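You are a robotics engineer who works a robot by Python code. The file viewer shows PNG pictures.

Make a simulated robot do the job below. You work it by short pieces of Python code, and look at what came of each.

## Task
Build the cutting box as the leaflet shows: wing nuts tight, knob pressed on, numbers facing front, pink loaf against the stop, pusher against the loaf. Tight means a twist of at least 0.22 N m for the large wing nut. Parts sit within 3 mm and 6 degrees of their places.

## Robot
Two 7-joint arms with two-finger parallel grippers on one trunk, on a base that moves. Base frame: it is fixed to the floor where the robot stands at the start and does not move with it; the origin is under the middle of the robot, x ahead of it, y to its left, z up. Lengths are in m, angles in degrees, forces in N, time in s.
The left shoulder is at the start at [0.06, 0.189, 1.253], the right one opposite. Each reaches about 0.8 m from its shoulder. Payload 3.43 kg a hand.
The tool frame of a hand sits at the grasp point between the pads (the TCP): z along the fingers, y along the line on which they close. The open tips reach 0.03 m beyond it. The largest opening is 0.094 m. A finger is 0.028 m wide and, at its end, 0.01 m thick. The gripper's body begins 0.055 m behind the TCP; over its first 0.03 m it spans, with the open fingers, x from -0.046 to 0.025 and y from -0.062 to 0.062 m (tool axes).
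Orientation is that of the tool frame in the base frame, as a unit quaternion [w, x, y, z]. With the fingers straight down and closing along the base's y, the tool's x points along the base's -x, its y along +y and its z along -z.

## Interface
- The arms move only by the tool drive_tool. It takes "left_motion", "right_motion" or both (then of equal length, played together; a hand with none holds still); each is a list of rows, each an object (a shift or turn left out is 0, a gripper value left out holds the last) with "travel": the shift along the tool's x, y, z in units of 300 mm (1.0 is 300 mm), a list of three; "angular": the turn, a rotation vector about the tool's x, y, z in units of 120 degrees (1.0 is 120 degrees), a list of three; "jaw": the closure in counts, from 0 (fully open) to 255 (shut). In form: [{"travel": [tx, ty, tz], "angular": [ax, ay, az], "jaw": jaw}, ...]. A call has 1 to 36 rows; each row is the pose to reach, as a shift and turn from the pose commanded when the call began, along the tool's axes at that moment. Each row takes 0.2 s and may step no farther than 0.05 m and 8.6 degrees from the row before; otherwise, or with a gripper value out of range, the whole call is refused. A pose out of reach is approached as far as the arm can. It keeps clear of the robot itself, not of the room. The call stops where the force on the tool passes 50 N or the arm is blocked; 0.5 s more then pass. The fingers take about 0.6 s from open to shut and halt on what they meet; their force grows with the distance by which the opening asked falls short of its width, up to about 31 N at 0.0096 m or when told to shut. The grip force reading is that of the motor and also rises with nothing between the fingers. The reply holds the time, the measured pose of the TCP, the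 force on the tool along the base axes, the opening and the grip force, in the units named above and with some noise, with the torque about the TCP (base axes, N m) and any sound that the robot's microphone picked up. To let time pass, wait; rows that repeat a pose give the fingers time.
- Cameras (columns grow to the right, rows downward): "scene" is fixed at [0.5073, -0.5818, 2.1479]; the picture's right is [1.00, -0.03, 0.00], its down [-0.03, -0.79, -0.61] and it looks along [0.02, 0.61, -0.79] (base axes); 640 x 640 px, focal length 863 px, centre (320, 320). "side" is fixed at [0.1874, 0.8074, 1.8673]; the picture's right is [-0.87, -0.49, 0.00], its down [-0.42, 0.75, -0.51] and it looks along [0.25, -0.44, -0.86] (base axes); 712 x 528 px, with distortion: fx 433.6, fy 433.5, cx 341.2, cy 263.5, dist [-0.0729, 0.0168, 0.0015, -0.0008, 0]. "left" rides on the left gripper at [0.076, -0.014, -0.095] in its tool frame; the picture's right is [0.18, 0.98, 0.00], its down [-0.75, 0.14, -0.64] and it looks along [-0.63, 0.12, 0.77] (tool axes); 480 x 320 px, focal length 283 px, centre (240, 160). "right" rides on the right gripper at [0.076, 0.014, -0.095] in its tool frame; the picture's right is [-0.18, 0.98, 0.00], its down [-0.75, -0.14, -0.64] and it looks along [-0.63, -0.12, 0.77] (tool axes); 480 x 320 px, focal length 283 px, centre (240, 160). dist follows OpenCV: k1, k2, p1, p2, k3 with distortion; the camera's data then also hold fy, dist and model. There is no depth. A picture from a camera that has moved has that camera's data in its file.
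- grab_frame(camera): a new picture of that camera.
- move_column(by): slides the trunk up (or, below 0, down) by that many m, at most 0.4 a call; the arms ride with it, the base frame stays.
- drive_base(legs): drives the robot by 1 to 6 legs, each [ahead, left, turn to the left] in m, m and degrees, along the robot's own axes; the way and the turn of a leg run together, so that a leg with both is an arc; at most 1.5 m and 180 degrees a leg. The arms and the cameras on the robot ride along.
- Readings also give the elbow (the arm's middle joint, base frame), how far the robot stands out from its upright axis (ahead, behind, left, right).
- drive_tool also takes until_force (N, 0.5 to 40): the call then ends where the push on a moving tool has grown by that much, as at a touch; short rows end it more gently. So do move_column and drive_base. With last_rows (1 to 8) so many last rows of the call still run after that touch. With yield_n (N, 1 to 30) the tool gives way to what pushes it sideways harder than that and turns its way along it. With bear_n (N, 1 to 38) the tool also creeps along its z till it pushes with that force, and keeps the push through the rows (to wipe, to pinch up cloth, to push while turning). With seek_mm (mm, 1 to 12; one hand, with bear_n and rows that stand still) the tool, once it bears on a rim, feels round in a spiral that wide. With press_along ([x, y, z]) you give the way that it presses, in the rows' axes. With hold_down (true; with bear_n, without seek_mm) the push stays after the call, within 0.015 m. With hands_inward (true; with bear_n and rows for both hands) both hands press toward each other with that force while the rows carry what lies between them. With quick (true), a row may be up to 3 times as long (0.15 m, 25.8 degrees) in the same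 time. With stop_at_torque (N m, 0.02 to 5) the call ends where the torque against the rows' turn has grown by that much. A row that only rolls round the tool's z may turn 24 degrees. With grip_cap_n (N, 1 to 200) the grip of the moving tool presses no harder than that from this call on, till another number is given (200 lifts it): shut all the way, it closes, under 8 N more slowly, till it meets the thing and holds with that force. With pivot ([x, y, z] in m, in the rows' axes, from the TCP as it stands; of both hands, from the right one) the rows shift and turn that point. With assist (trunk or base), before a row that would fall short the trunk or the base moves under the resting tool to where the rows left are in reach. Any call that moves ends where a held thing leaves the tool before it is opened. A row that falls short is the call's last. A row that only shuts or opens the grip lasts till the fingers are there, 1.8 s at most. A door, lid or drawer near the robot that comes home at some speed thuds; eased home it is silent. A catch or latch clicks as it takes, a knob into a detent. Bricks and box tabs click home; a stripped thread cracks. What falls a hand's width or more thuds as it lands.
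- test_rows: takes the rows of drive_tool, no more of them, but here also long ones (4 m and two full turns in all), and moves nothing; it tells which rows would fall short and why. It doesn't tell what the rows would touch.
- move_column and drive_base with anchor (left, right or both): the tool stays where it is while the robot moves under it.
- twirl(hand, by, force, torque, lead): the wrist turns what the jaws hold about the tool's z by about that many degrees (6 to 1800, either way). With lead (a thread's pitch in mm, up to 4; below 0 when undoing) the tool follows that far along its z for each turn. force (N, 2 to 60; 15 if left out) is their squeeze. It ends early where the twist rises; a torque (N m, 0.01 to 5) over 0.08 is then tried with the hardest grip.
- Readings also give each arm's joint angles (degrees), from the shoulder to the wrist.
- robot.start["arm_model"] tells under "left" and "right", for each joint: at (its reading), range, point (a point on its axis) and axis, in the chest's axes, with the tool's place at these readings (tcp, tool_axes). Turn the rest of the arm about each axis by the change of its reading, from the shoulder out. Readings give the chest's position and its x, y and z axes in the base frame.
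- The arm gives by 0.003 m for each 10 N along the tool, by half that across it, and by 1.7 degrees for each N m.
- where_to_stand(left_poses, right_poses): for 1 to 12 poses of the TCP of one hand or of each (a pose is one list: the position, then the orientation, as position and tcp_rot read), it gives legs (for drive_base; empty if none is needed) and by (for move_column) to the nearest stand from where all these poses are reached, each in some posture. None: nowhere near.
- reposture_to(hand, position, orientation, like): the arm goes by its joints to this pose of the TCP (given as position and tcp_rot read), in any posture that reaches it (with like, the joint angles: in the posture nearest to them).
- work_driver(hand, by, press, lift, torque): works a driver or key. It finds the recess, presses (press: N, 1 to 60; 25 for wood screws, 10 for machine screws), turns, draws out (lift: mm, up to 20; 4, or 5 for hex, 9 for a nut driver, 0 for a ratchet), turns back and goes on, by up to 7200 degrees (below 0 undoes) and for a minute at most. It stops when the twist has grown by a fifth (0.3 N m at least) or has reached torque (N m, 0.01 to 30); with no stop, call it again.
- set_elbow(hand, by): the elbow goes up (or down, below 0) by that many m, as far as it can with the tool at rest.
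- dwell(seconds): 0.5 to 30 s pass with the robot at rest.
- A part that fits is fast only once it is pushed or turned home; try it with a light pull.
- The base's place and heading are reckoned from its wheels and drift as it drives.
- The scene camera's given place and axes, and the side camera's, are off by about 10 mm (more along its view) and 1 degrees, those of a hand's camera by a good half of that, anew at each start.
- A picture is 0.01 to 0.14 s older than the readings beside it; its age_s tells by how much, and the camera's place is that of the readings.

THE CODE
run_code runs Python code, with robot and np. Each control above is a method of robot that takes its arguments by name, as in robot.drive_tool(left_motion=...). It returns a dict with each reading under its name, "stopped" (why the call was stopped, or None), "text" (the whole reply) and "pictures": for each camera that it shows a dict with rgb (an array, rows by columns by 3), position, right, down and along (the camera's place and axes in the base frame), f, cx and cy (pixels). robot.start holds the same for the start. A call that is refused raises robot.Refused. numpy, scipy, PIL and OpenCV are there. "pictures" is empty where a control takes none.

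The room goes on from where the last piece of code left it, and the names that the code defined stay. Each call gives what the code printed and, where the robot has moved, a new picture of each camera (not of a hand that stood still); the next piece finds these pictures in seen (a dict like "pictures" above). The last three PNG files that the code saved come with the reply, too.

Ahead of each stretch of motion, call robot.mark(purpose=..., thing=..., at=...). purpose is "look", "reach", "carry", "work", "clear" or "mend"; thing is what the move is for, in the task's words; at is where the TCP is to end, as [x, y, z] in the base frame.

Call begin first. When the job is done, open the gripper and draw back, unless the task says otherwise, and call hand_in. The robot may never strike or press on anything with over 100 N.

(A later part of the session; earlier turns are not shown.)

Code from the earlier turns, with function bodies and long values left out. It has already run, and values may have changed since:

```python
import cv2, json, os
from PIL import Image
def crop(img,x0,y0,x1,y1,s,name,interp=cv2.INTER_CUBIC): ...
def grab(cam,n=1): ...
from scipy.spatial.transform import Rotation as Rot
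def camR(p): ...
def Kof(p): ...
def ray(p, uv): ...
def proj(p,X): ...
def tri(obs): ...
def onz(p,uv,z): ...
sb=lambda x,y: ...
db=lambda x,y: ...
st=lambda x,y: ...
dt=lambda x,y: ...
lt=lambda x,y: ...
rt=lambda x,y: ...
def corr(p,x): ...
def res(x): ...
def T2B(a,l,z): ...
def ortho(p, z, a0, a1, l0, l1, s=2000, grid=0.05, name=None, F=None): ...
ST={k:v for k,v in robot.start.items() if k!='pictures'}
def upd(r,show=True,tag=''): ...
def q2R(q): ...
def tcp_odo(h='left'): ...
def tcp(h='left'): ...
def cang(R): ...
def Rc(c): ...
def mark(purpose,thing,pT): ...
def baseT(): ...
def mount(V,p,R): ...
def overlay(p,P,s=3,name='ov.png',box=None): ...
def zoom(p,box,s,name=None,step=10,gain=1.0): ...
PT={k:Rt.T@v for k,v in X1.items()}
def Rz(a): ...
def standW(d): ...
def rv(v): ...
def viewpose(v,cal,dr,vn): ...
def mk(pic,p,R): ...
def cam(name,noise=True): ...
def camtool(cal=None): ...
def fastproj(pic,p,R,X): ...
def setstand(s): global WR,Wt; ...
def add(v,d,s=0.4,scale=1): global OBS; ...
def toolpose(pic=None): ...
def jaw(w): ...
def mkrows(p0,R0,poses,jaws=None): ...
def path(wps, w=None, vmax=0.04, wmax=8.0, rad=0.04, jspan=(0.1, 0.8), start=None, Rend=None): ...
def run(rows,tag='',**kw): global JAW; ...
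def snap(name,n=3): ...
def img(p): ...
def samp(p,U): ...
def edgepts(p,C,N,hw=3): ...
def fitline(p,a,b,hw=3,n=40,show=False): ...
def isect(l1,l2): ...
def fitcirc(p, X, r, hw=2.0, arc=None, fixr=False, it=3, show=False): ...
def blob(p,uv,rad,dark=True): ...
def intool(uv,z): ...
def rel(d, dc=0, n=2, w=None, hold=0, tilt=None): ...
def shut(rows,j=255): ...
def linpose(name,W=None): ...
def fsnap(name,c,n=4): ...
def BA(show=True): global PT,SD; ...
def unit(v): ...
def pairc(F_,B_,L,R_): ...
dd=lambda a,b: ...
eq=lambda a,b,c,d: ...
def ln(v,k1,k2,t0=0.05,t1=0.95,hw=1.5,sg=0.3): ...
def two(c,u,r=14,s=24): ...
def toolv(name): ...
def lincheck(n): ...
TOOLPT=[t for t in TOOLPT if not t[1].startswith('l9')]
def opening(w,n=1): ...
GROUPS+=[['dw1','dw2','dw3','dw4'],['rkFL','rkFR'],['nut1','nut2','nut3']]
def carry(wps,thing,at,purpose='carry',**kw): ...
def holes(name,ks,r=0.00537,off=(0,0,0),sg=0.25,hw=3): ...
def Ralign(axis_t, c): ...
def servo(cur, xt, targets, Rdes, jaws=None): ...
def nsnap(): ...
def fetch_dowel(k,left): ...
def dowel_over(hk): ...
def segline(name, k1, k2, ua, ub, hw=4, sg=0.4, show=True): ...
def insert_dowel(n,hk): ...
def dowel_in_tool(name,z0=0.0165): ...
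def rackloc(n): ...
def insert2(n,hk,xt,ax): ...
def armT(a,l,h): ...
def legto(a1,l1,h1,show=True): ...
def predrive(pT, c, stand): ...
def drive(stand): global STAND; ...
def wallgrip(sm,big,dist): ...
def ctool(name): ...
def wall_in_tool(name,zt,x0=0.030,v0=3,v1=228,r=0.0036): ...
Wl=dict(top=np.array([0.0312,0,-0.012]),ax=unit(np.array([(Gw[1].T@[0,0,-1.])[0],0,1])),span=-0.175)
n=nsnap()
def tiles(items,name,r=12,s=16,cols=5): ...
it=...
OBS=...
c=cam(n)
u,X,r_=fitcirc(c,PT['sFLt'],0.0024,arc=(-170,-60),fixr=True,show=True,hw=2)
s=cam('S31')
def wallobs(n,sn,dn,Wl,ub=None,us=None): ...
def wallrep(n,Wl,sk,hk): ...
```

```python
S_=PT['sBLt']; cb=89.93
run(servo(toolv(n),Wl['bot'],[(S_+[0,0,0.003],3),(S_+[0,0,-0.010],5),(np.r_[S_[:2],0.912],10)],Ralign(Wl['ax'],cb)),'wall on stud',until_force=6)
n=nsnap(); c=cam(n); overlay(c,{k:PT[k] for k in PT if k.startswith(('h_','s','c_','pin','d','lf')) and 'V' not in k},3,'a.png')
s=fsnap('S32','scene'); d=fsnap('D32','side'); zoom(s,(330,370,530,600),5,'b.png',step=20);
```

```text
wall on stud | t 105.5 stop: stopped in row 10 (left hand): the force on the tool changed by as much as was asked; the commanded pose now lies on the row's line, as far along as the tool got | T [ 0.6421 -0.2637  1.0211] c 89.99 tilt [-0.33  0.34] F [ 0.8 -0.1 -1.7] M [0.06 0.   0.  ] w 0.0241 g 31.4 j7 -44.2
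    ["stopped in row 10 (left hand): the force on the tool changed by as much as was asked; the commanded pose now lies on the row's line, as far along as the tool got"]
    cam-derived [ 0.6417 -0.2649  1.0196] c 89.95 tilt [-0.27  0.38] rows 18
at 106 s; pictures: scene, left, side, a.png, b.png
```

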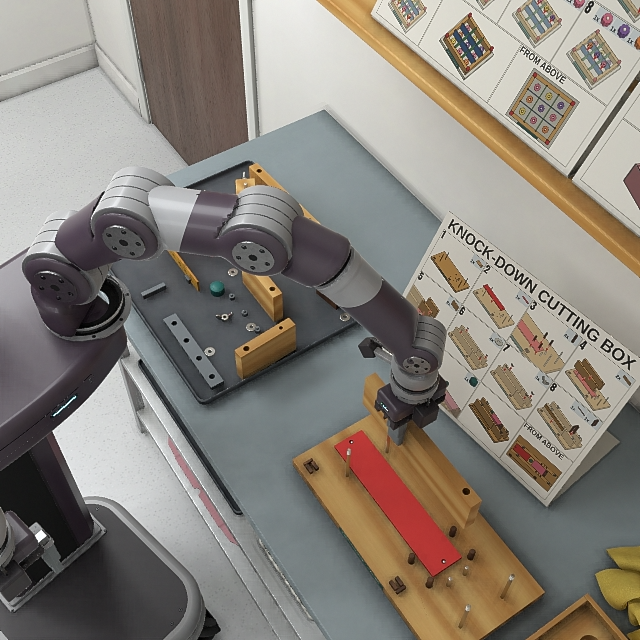

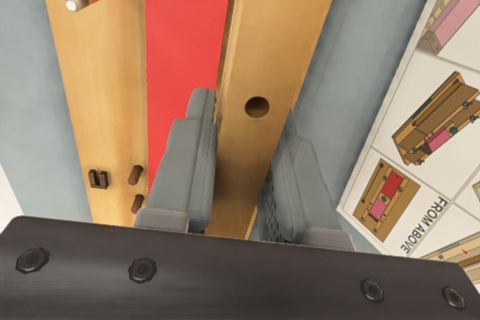

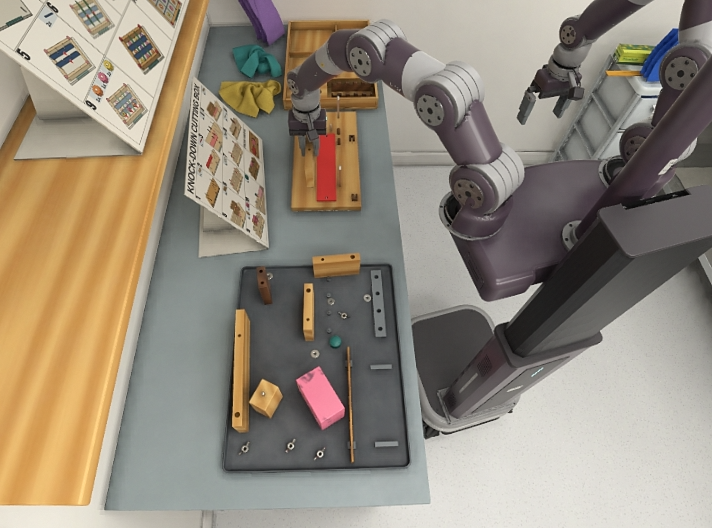

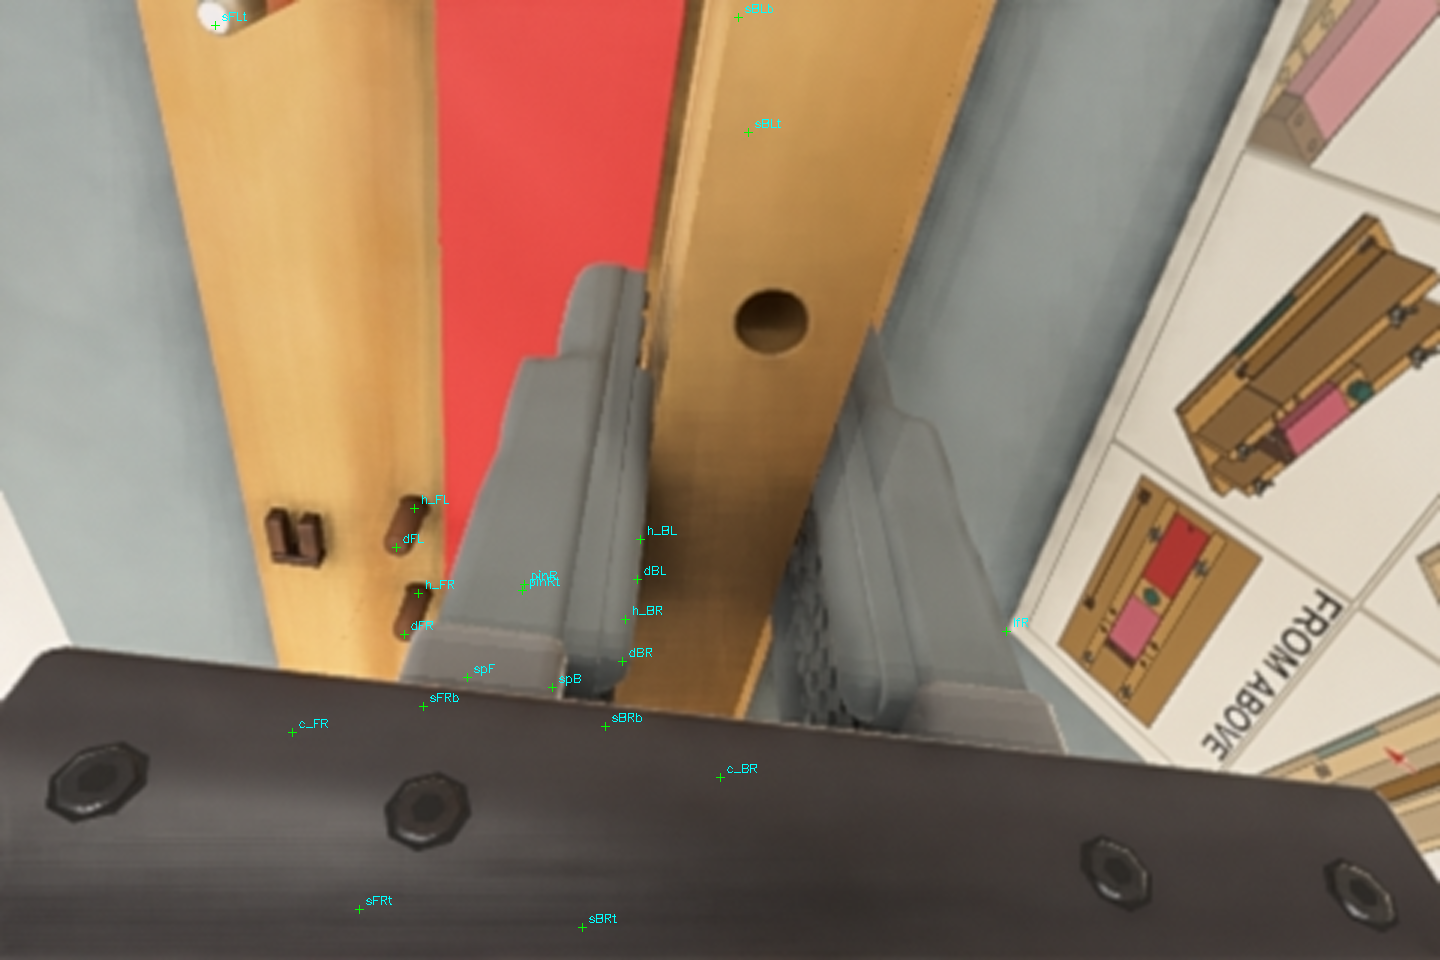

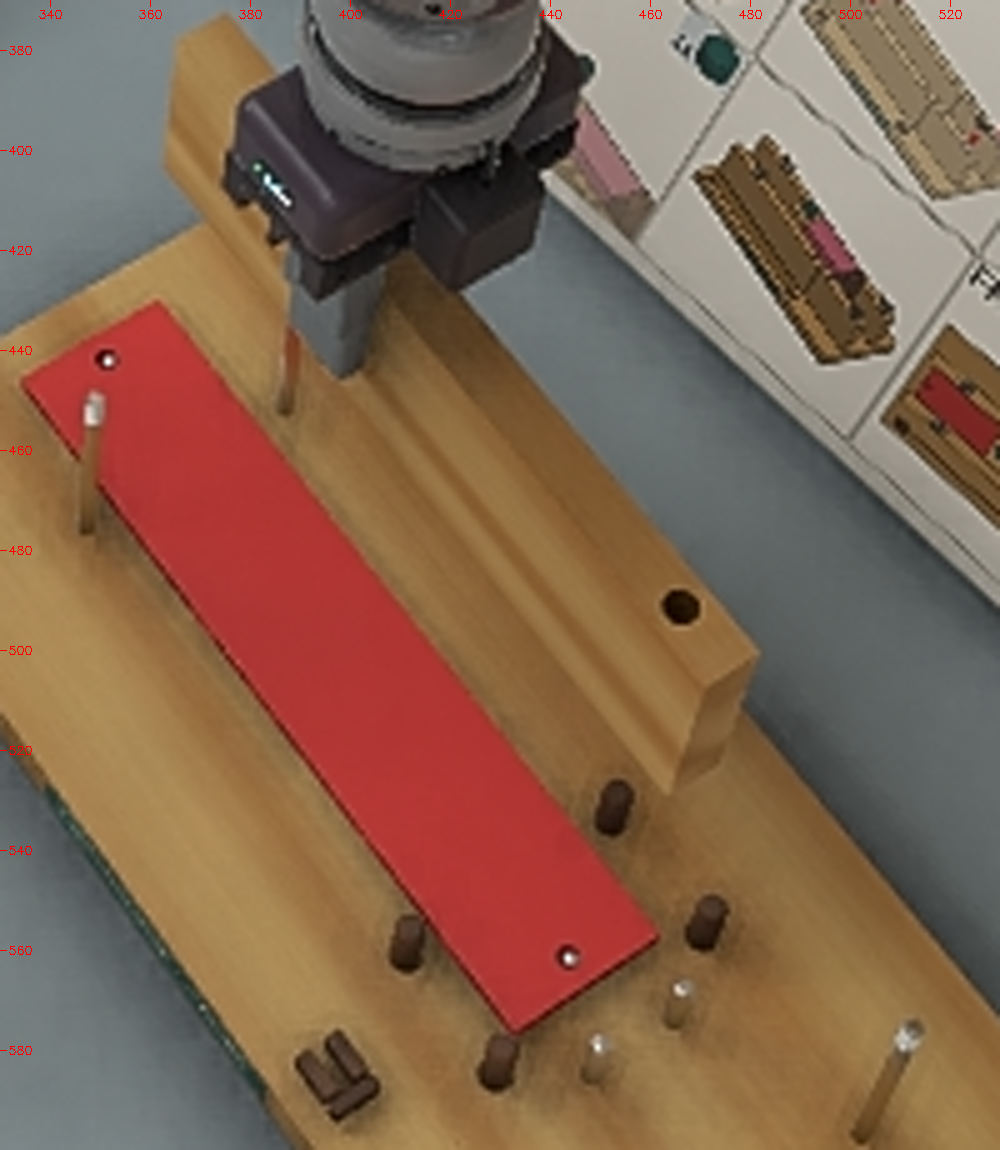

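```python
def circ(n,k,r,hw=2.5,arc=None,sg=0.35,off=(0,0,0),fixr=None):
    u,X,rr=fitcirc(cam(n),PT[k]+off,r,hw=hw,arc=arc,fixr=(arc is not None) if fixr is None else fixr,show=True); add(n,{k:u},sg); return u
tiles([(n,proj(c,PT[k])[0]) for k in('sFLt','dFL','dFR','lfR')],'a.png',cols=4)
segline(n,'c_FL','c_FR',('v',5),('v',215))
add(n,{'sFLt':blob(c,(71,5.5),7,dark=False)},0.4); print(OBS[-1])
circ(n,'dFL',0.0045,arc=(170,300))
wallobs(n,'S32','D32',Wl,(466,491.5),None)
BA(); wallrep(n,Wl,'sBLt','h_BL'); wall_in_tool(n,-0.012);
```

```text
line mad 0.08 g 21.0
('V32', 'sFLt', array([71.0441,  5.6498]), 0.4)
circ [ 0.5604 -0.4079  0.9028] d 9.00 mm mad 0.09 mm
left [-0.7 -1.1  6.8] [ 0.17  0.6  -0.06] +- [0.2 0.4 0.5] [0.07 0.07 0.05] tip [-0.3  0.5 -0.2] 1.0 cam [ 0.0724 -0.014  -0.089 ]
drift {1: array([-1.92,  1.23,  0.33]), 2: array([-1.34,  6.47,  1.36])}
V31 [-0.35  0.88 -0.34] [ 0.053 -0.031  0.017]
V32 [-0.05 -0.95 -0.53] [-0.005  0.007 -0.043]
tool [ 0.6414 -0.2661  1.0191] c 89.89 lean [-0.28 -0.01] stud hole - stud tip [ -0.2  -0.7 -12.7] dowel hole - hole [-0.3 -1.  74.4]
big hole in tool [-0.1439 -0.     -0.0131] vs [-0.1438  0.     -0.0132]
circ [ 0.0311 -0.     -0.012 ] d 7.49 mm mad 0.03 mm
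edges y at hole, yaw [[0.0103, 0.7329], [-0.0097, -0.3316], [-0.0101, 0.1025]]
at 106 s; pictures: a.png
```

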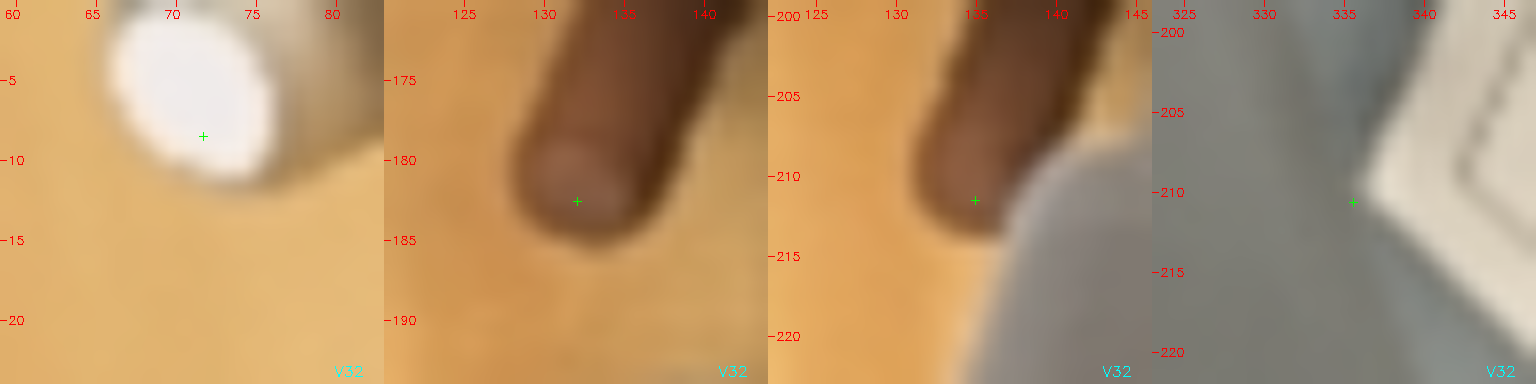

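```python
add(n,{'dFR':(134.7,210.3),'lfR':(336.0,210.3)},0.4); BA(False); wallrep(n,Wl,'sBLt','h_BL')
S_=PT['sBLt']
run(servo(toolv(n),Wl['bot'],[(np.r_[S_[:2]+[0,0.0002],0.9565],2),(np.r_[S_[:2]+[0,0.0002],0.910],10)],Ralign(Wl['ax'],cb)),'wall on stud',until_force=6)
n=nsnap(); c=cam(n); overlay(c,{k:PT[k] for k in PT if k.startswith(('h_','s','c_','pin','d','lf')) and 'V' not in k},3,'a.png')
s=fsnap('S33','scene'); d=fsnap('D33','side'); zoom(s,(330,370,530,600),5,'b.png',step=20);
```

```text
tool [ 0.6415 -0.266   1.0194] c 89.93 lean [-0.27 -0.02] stud hole - stud tip [ -0.1  -0.6 -12.5] dowel hole - hole [-0.1 -0.9 74.6]
big hole in tool [-0.144  -0.0002 -0.0129] vs [-0.1438  0.     -0.0132]
wall on stud | t 108.9 stop: None | T [ 0.6425 -0.2637  0.9754] c 90.13 tilt [0.22 0.53] F [-2.8 -0.5 -2.9] M [-0.03  0.12  0.16] w 0.0241 g 30.6 j7 -43.4
    cam-derived [ 0.6419 -0.2645  0.972 ] c 90.20 tilt [0.2  0.63] rows 12
at 109 s; pictures: scene, left, side, a.png, b.png
```

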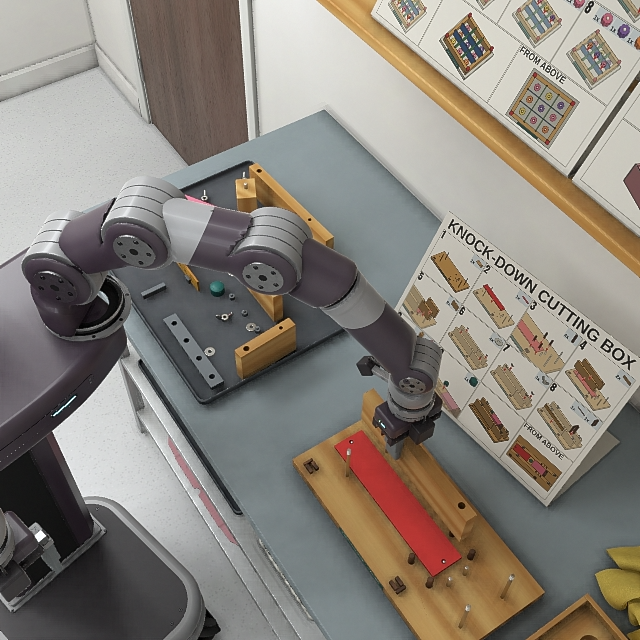

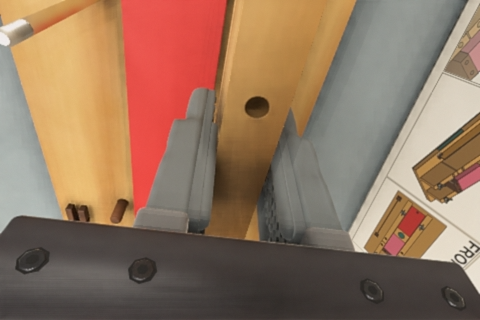

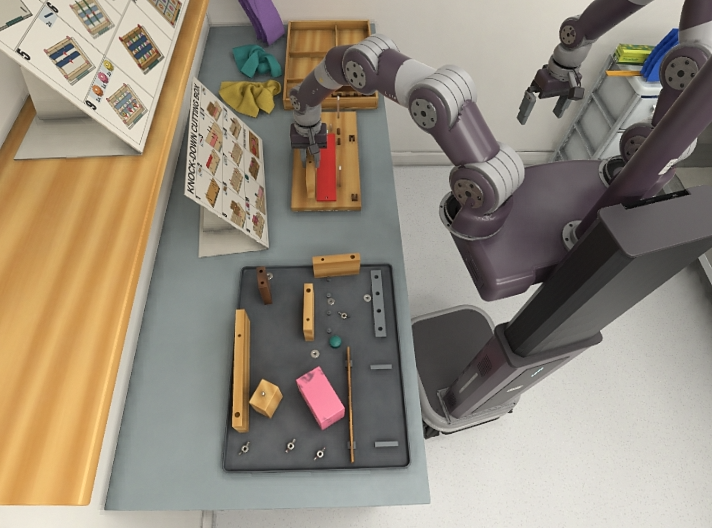

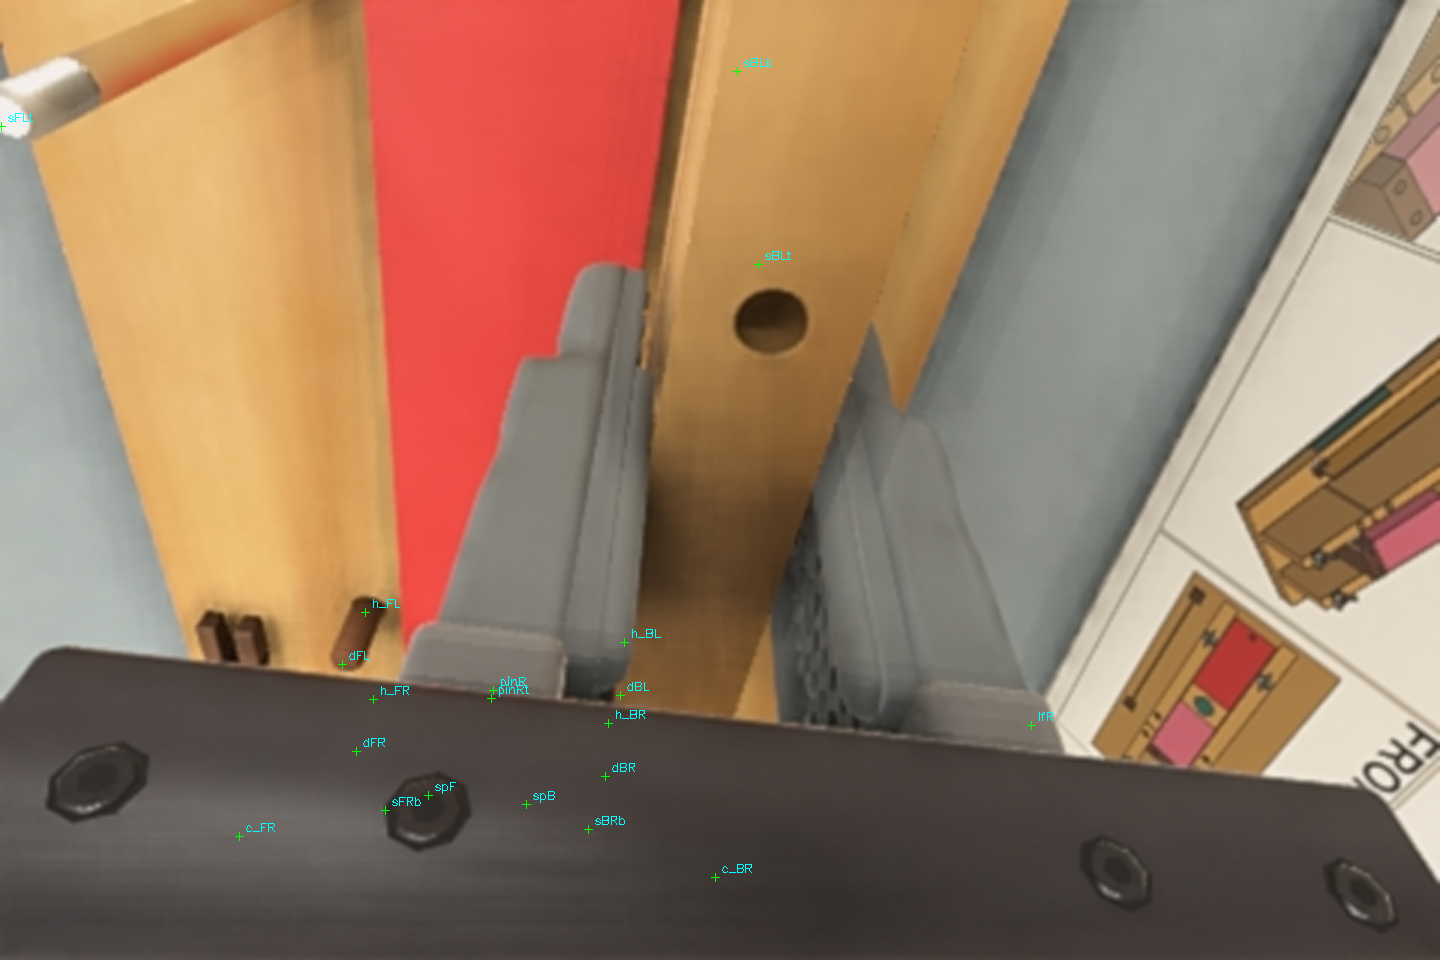

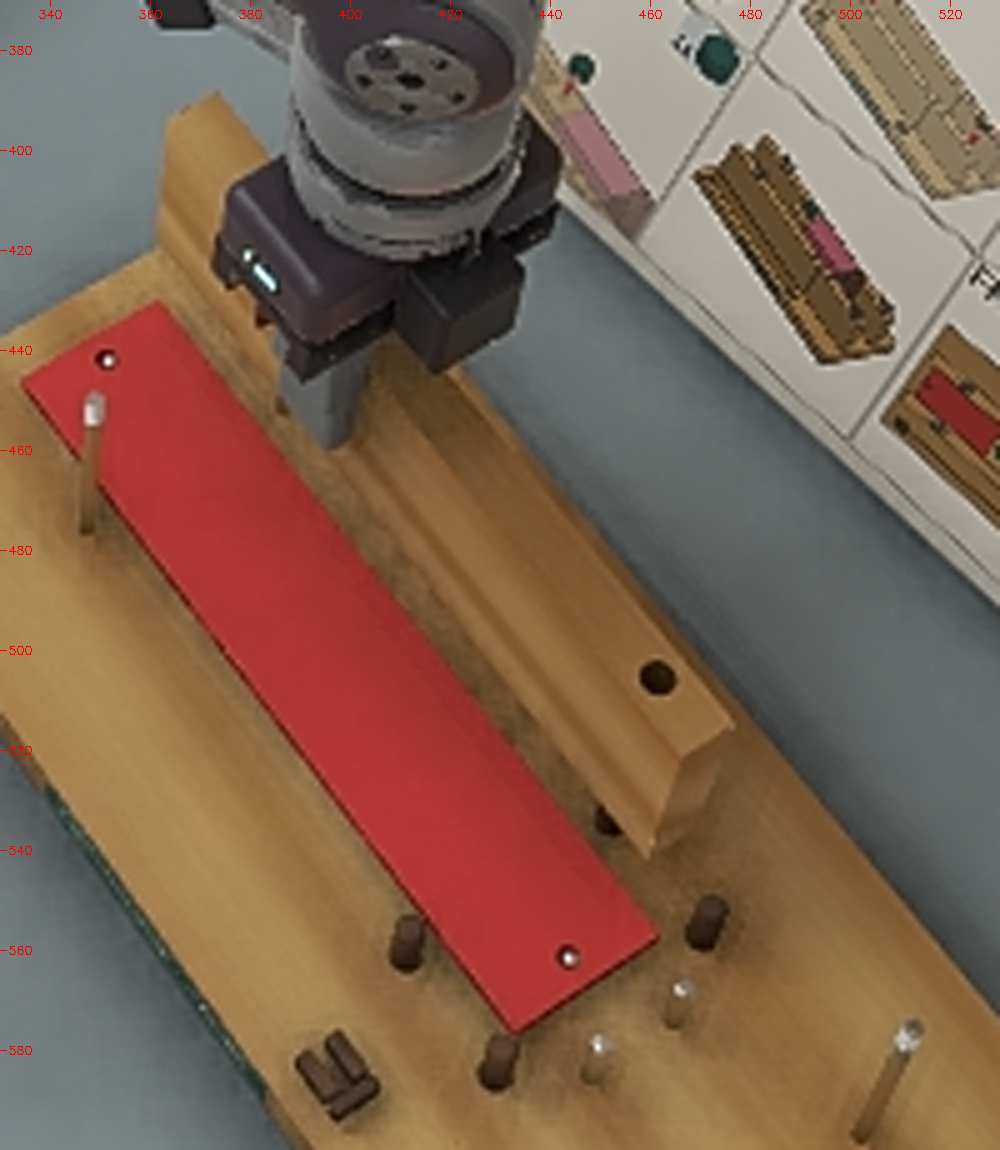

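```python
segline(n,'c_FL','c_FR',('v',55),('v',215)); segline(n,'c_BL','c_BR',('v',5),('v',130))
circ(n,'dFL',0.0045,arc=(170,300),hw=3); add(n,{'sFLt':(2.5,39)},1.0)
wallobs(n,'S33','D33',Wl,(461.5,505.6),None)
BA(); wallrep(n,Wl,'sBLt','dBL')
```

```text
line mad 0.09 g 18.4
line mad 0.07 g 22.9
circ [ 0.5624 -0.4099  0.9029] d 9.00 mm mad 0.24 mm
left [-0.6 -1.   6.8] [ 0.19  0.59 -0.05] +- [0.2 0.4 0.5] [0.07 0.06 0.05] tip [-0.3  0.5 -0.2] 1.1 cam [ 0.0724 -0.014  -0.0891]
drift {1: array([-2.07,  1.29,  0.33]), 2: array([-1.54,  6.49,  1.3 ])}
V32 [ 0.3  -0.56 -0.1 ] [-0.029 -0.009  0.034]
V33 [-0.09 -0.65  0.56] [ 0.087 -0.024 -0.201]
  bad V33 [('dFL', array([-1.2, -1.2]))]
tool [ 0.6411 -0.2652  0.9725] c 89.94 lean [0.22 0.34] stud hole - stud tip [  0.4   0.5 -59.1] dowel hole - hole [ 0.2 -0.3  5.8]
big hole in tool [-0.144   0.0002 -0.0131] vs [-0.1438  0.     -0.0132]
at 109 s; pictures: none, as the robot has not moved
```

```python
OBS=[o for o in OBS if not(o[0]=='V33' and o[1]=='dFL')]
run(rel([-0.0004,-0.0002,-0.033],0,9),'seat wall',until_force=12)
n=nsnap(); s=fsnap('S34','scene'); print('wall foot z',toolpose()[0][2]-0.063); zoom(s,(330,370,530,600),5,'b.png',step=20);
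```

```text
seat wall | t 110.9 stop: None | T [ 0.6421 -0.265   0.946 ] c 89.92 tilt [0.24 0.27] F [-0.2  2.1  6.6] M [-0.28  0.12 -0.03] w 0.0241 g 31.0 j7 -43.4
    cam-derived [ 0.6391 -0.2644  0.9434] c 89.90 tilt [0.28 0.39] rows 9
wall foot z 0.8804484712903458
at 111 s; pictures: scene, left, side, b.png
```

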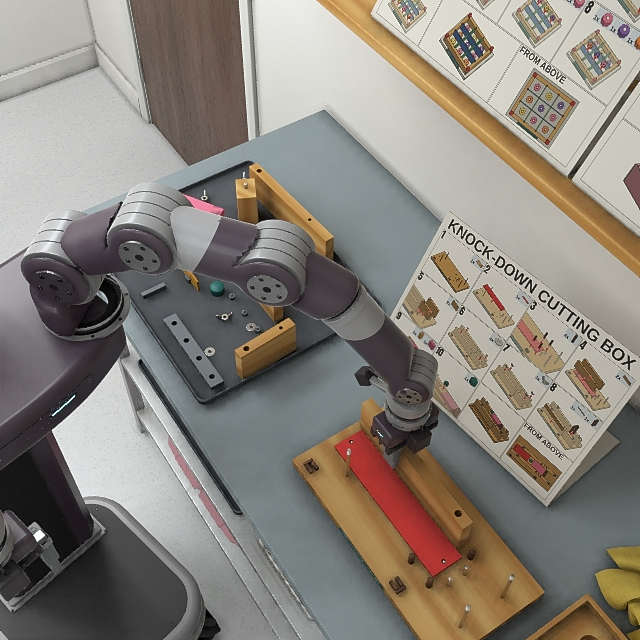

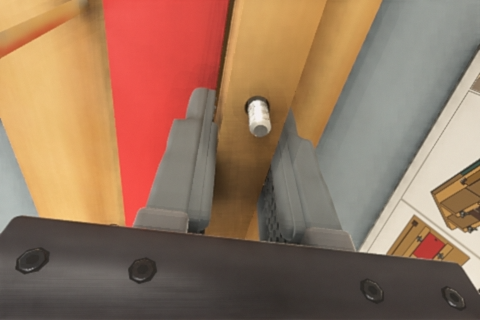

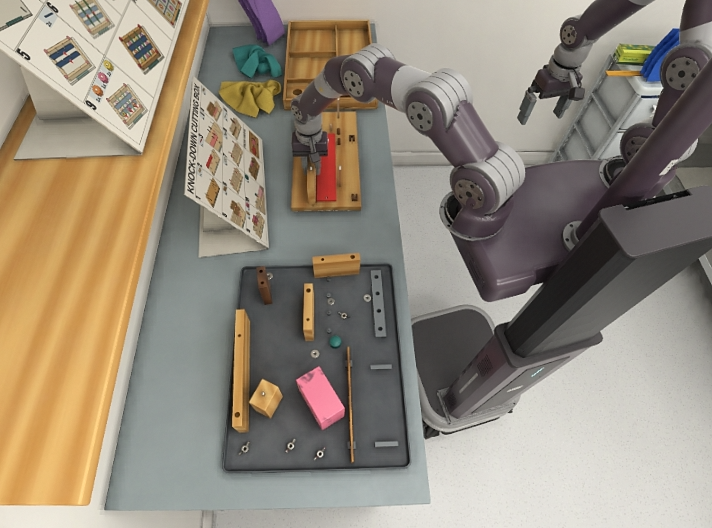

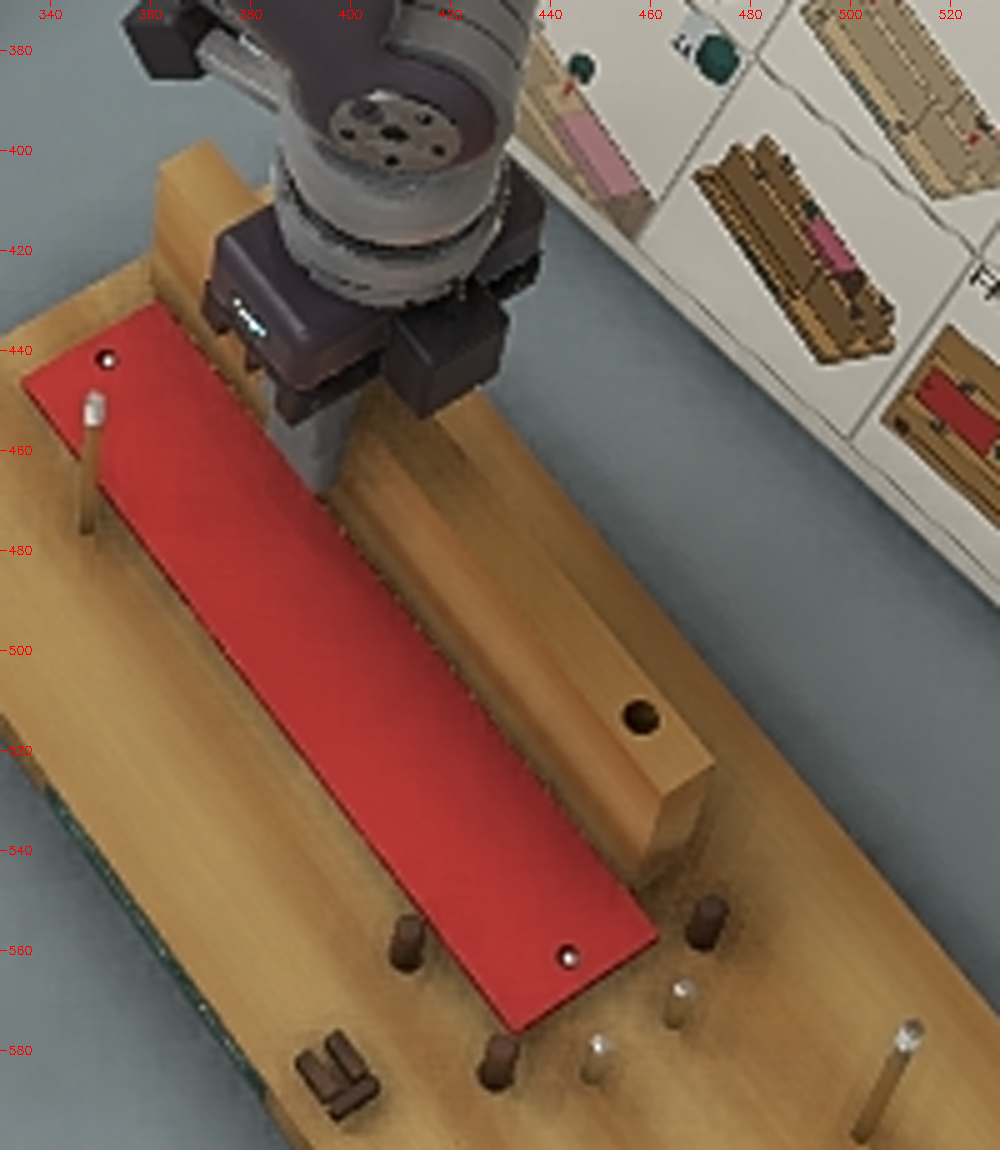

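```python
c=cam(n); add(n,{'sBLt':fitcirc(c,PT['sBLt'],0.0022,arc=(-170,-10),fixr=True,hw=4,show=True)[0]},0.6)
g,cc=wallgrip('LW1sm','LW1big',0.030); print(g,cc)
p,R=toolpose(); mark('clear','long wall',[p[0],p[1],1.02]); run(opening(0.036),'open')
carry([(p[0],p[1],1.025,None),(0.66,0.05,1.025,200),(g[0],g[1],1.02,cc),(g[0],g[1],0.982,cc)],'long wall',[g[0],g[1],0.927],'reach',rad=0.022)
n=nsnap(); c=cam(n); overlay(c,{k:PT[k] for k in PT if k.startswith(('LW1','SW','w','stop','nut','push'))},3,'a.png');
```

```text
circ [ 0.64   -0.2328  0.969 ] d 4.40 mm mad 0.19 mm
[0.7947 0.2745 0.9379] 273.7560854628516
open | t 112.7 stop: None | T [ 0.6418 -0.2645  0.9453] c 89.92 tilt [0.18 0.37] F [ 0.8  0.7 -1.1] M [-0.   -0.02 -0.03] w 0.0359 g 0.0 j7 -43.4
    cam-derived [ 0.6418 -0.2675  0.9444] c 89.86 tilt [0.24 0.6 ] rows 1
reach long wall | t 119.3 stop: None | T [0.7919 0.2772 0.9788] c 274.12 tilt [ 0.32 -0.07] F [ 0.   0.  -0.8] M [ 0.03 -0.01 -0.03] w 0.0359 g 0.1 j7 72.6
    cam-derived [0.7915 0.2765 0.9765] c 274.04 tilt [ 0.27 -0.11] rows 28
at 119 s; pictures: scene, left, side, a.png
```

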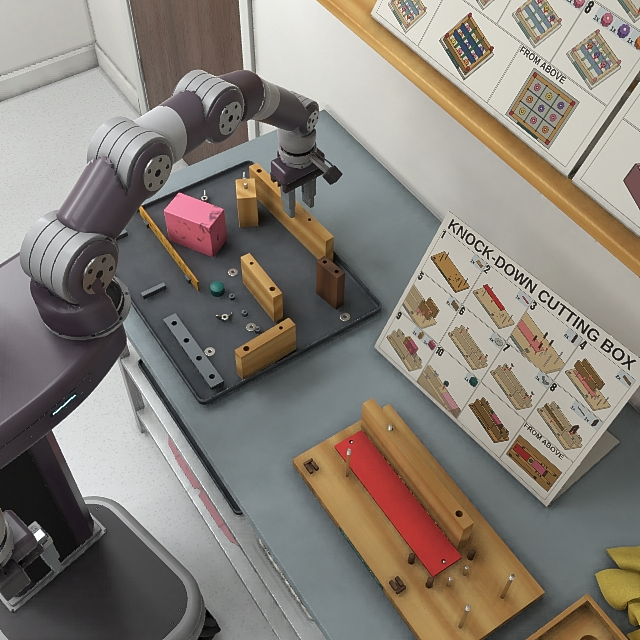

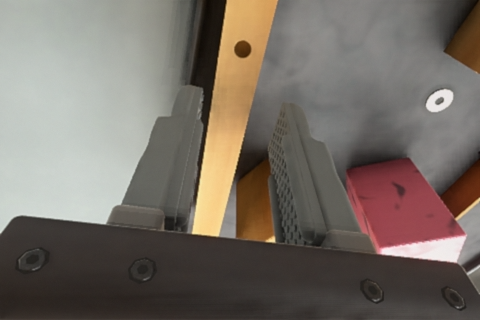

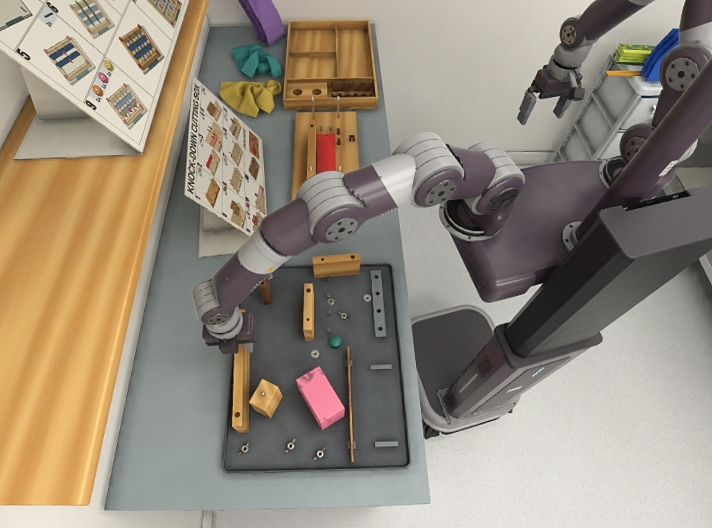

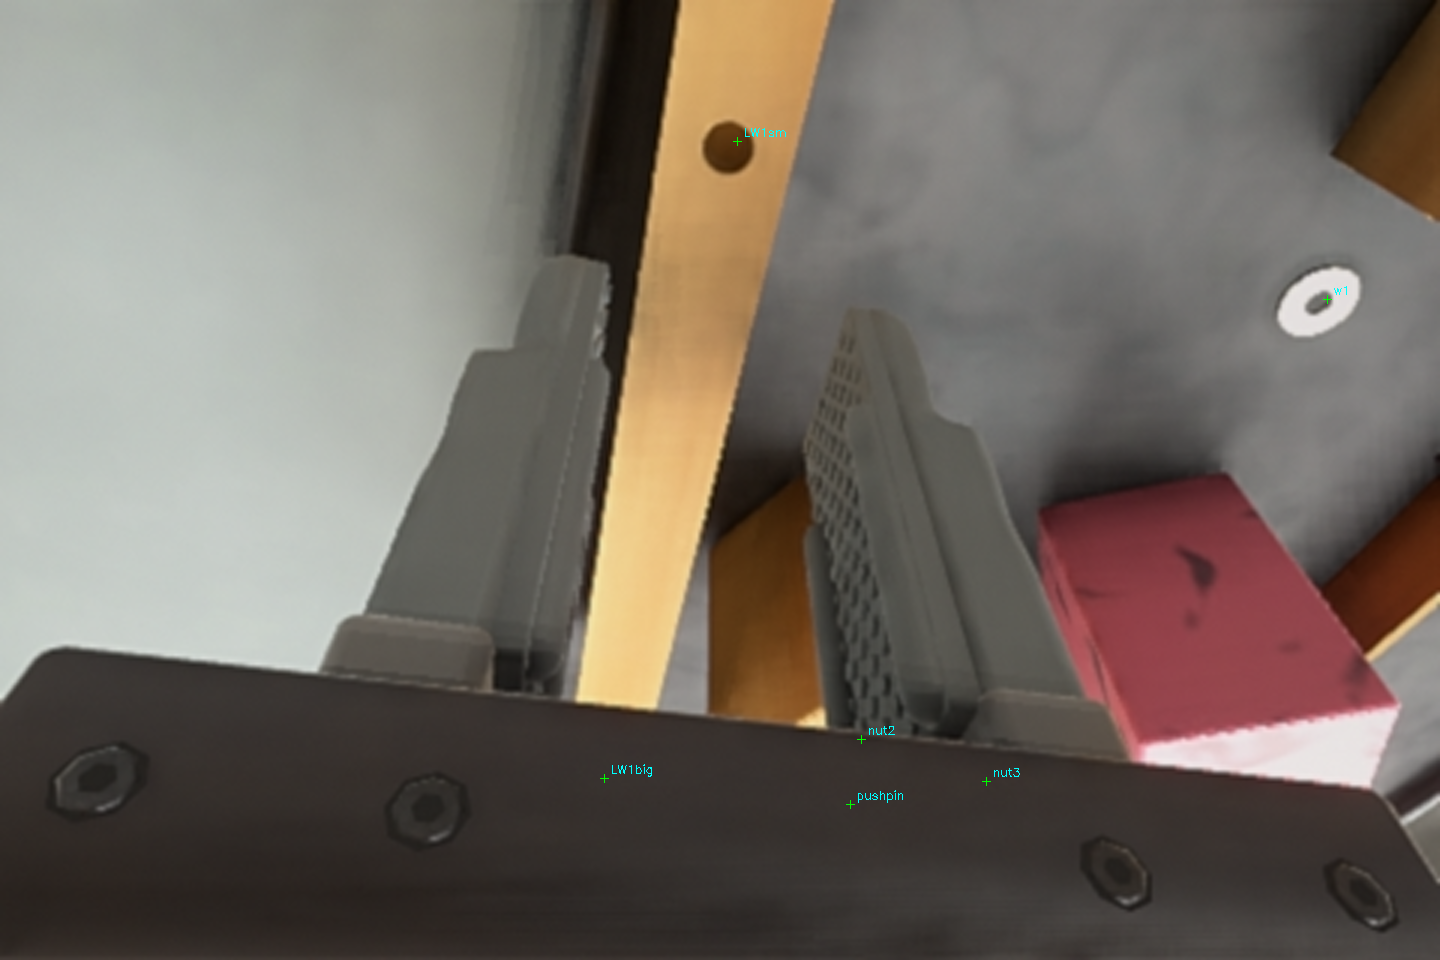

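```python
OBS=[o for o in OBS if not(o[0]=='V34')]
circ(n,'w1',0.0098,hw=4,sg=0.3); circ(n,'LW1sm',0.0037,hw=5,sg=0.3); BA()
def walledges(n,Xs,cc,z=0.9376,v0=3,v1=228):
    c=cam(n); u=np.array([np.cos(np.radians(cc)),np.sin(np.radians(cc)),0]); nn=np.array([-u[1],u[0],0]); ys=[]
    for sg in(1,-1):
        U=proj(c,np.linspace(Xs+0.06*u,Xs-0.19*u,300)+sg*0.01*nn); l=fitline(c,U[np.abs(U[:,1]-v0).argmin()],U[np.abs(U[:,1]-v1).argmin()],3,show=True)
        A,B=onz(c,l[0],z),onz(c,l[1],z); ys.append(np.degrees(np.arctan2(*(A-B)[[1,0]]))%360); print(ys[-1],((A-Xs)@nn).round(4),((B-Xs)@nn).round(4))
    return np.mean(ys)
cc=walledges(n,PT['LW1sm'],cc); Xs=PT['LW1sm']
g=Xs-0.030*np.array([np.cos(np.radians(cc)),np.sin(np.radians(cc)),0]); cur=toolv(n); print(g,cur[0])
run(servo(cur,[0,0,0],[([g[0],g[1],0.972],2),([g[0],g[1],0.927],9)],Rc(cc)),'down',until_force=8)
n=nsnap(); npre=n; zoom(cam(n),(100,0,480,250),4,'a.png');
```

```text
circ [0.6303 0.267  0.865 ] d 19.82 mm mad 0.11 mm
circ [0.7977 0.2458 0.9379] d 7.51 mm mad 0.00 mm
left [-0.6 -1.1  6.6] [ 0.17  0.6  -0.06] +- [0.2 0.4 0.5] [0.07 0.06 0.05] tip [-0.2  0.6 -0.1] 1.0 cam [ 0.0726 -0.014  -0.0892]
drift {1: array([-1.97,  1.23,  0.33]), 2: array([-1.59,  6.2 ,  1.35])}
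V33 [-0.02 -0.62  0.79] [-0.023 -0.005 -0.089]
V35 [-0.66 -0.81  0.29] [-0.033  0.037  0.044]
line mad 0.1 g 75.2
273.92900690580865 0.0102 0.0098
line mad 0.09 g 37.9
273.9977201507575 -0.0099 -0.0106
[0.7945 0.2747 0.938 ] [0.7905 0.2756 0.9767]
down | t 121.9 stop: None | T [0.7944 0.2789 0.929 ] c 274.27 tilt [-0.16  0.04] F [0.  0.2 0.4] M [0.03 0.02 0.  ] w 0.0359 g 0.0 j7 73.2
    cam-derived [0.7956 0.2764 0.9275] c 274.09 tilt [-0.36  0.09] rows 11
at 122 s; pictures: scene, left, side, a.png
```

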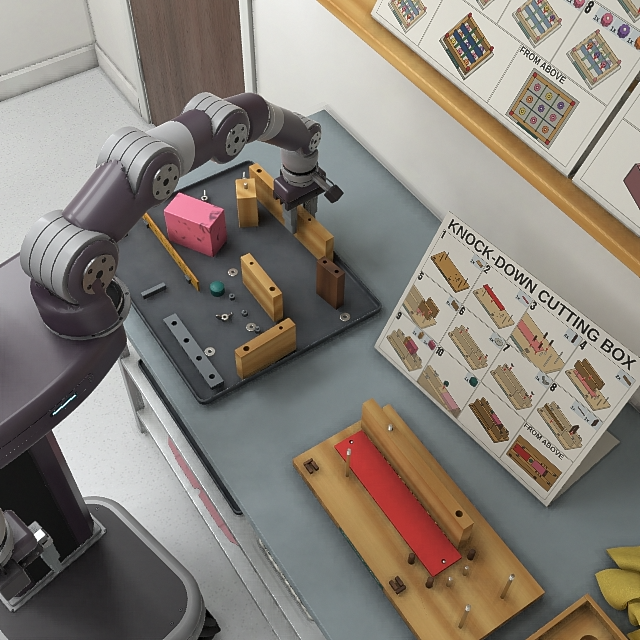

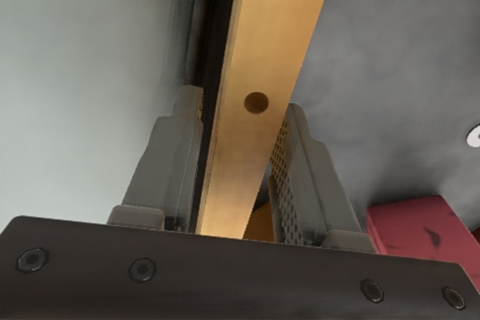

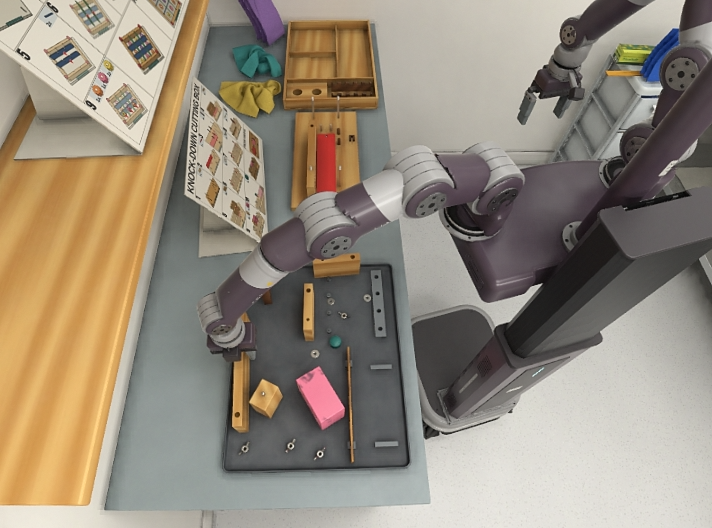

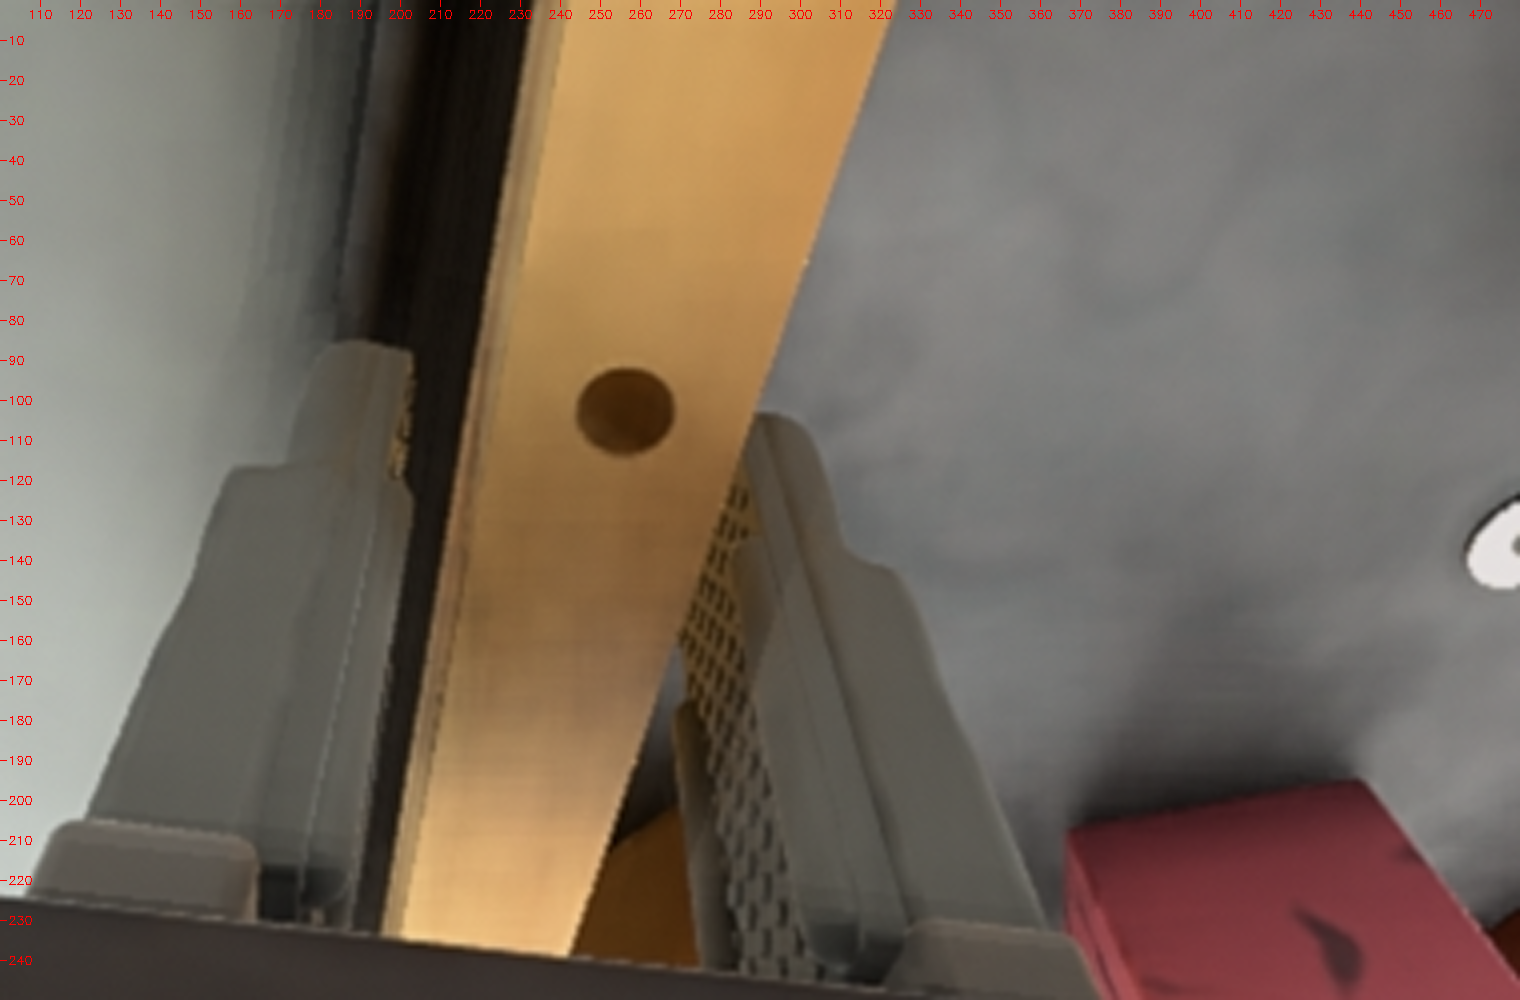

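```python
circ(n,'LW1sm',0.0037,hw=5,sg=0.3); BA(False); p_,R_=toolv(n); print(p_,np.degrees(R_[:2,2]))
run([{'travel':[0,0,0],'angular':[0,0,0],'jaw':255}],'grip wall',grip_cap_n=200)
n=nsnap()
def depth_by_hole(n,x0,z0,r=0.00373):
    ct=ctool(n); u,X,rr=fitcirc(ct,[x0,0,z0],r,hw=6); cz=ct['position'][2]; z=cz+(z0-cz)*r/rr; X=onz(ct,u,z); print('hole by size',X); return X
zt=R_.T@(PT['LW1sm']-p_); print('by map',zt); depth_by_hole(n,zt[0],zt[2]); depth_by_hole('V30',0.031,-0.012)
X,out=wall_in_tool(n,zt[2])
Rm=Rot.from_matrix([R_,toolpose()[1],tcp()[1]]).mean().as_matrix()
Wl=dict(top=X,ax=unit(np.array([(Rm.T@[0,0,-1.])[0],0,1])),span=-0.175); Wl['bot']=Wl['top']+0.075*Wl['ax']; print(Wl)
assert 0.022<ST['left_grip_width']<0.026
p,R=toolpose(); S_=PT['sFLt']
Rd=Ralign(Wl['ax'],cb); tg=S_+[0,0,0.010]-Rd@Wl['bot']; e=Rot.from_matrix(Rc(cb).T@Rd).as_rotvec()
carry([(p[0],p[1],1.055,None),(0.62,0.12,1.06,190),(tg[0],tg[1]+0.03,1.058,cb),(tg[0],tg[1],tg[2],cb)],'long wall',tg-[0,0,0.097],rad=0.025,vmax=0.04,Rend=e)
n=nsnap(); c=cam(n); overlay(c,{k:PT[k] for k in PT if k.startswith(('h_','s','c_','pin','d','lf')) and 'V' not in k},3,'a.png')
s=fsnap('S38','scene'); d=fsnap('D38','side'); zoom(s,(310,370,510,600),5,'b.png',step=20);
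```

```text
circ [0.7982 0.2447 0.938 ] d 7.60 mm mad 0.03 mm
[0.7942 0.2764 0.9278] [-0.3827  0.0911]
grip wall | t 122.5 stop: None | T [0.794  0.279  0.9292] c 274.18 tilt [-0.16  0.04] F [-0.4 -0.3  0.4] M [-0.03  0.01  0.01] w 0.024 g 31.3 j7 73.2
    cam-derived [0.7953 0.2765 0.9276] c 274.09 tilt [-0.4   0.08] rows 1
by map [ 0.0316 -0.0002 -0.0102]
hole by size [ 0.0324  0.0001 -0.0113]
hole by size [ 0.0315  0.     -0.0125]
circ [ 0.0319  0.0003 -0.0102] d 7.56 mm mad 0.04 mm
edges y at hole, yaw [[0.0102, 0.1182], [-0.0095, -0.333], [-0.0108, 0.2222]]
{'top': array([ 0.0319,  0.0003, -0.0102]), 'ax': array([0.0016, 0.    , 1.    ]), 'span': -0.175, 'bot': array([0.032 , 0.0003, 0.0648])}
carry long wall | t 129.3 stop: None | T [ 0.5581 -0.2644  1.0444] c 89.56 tilt [0.1  0.06] F [ 0.8  0.7 -1.9] M [ 0.04 -0.   -0.02] w 0.024 g 31.0 j7 -36.6
    cam-derived [ 0.5568 -0.2647  1.0436] c 89.53 tilt [0.08 0.02] rows 29
at 129 s; pictures: scene, left, side, a.png, b.png
```

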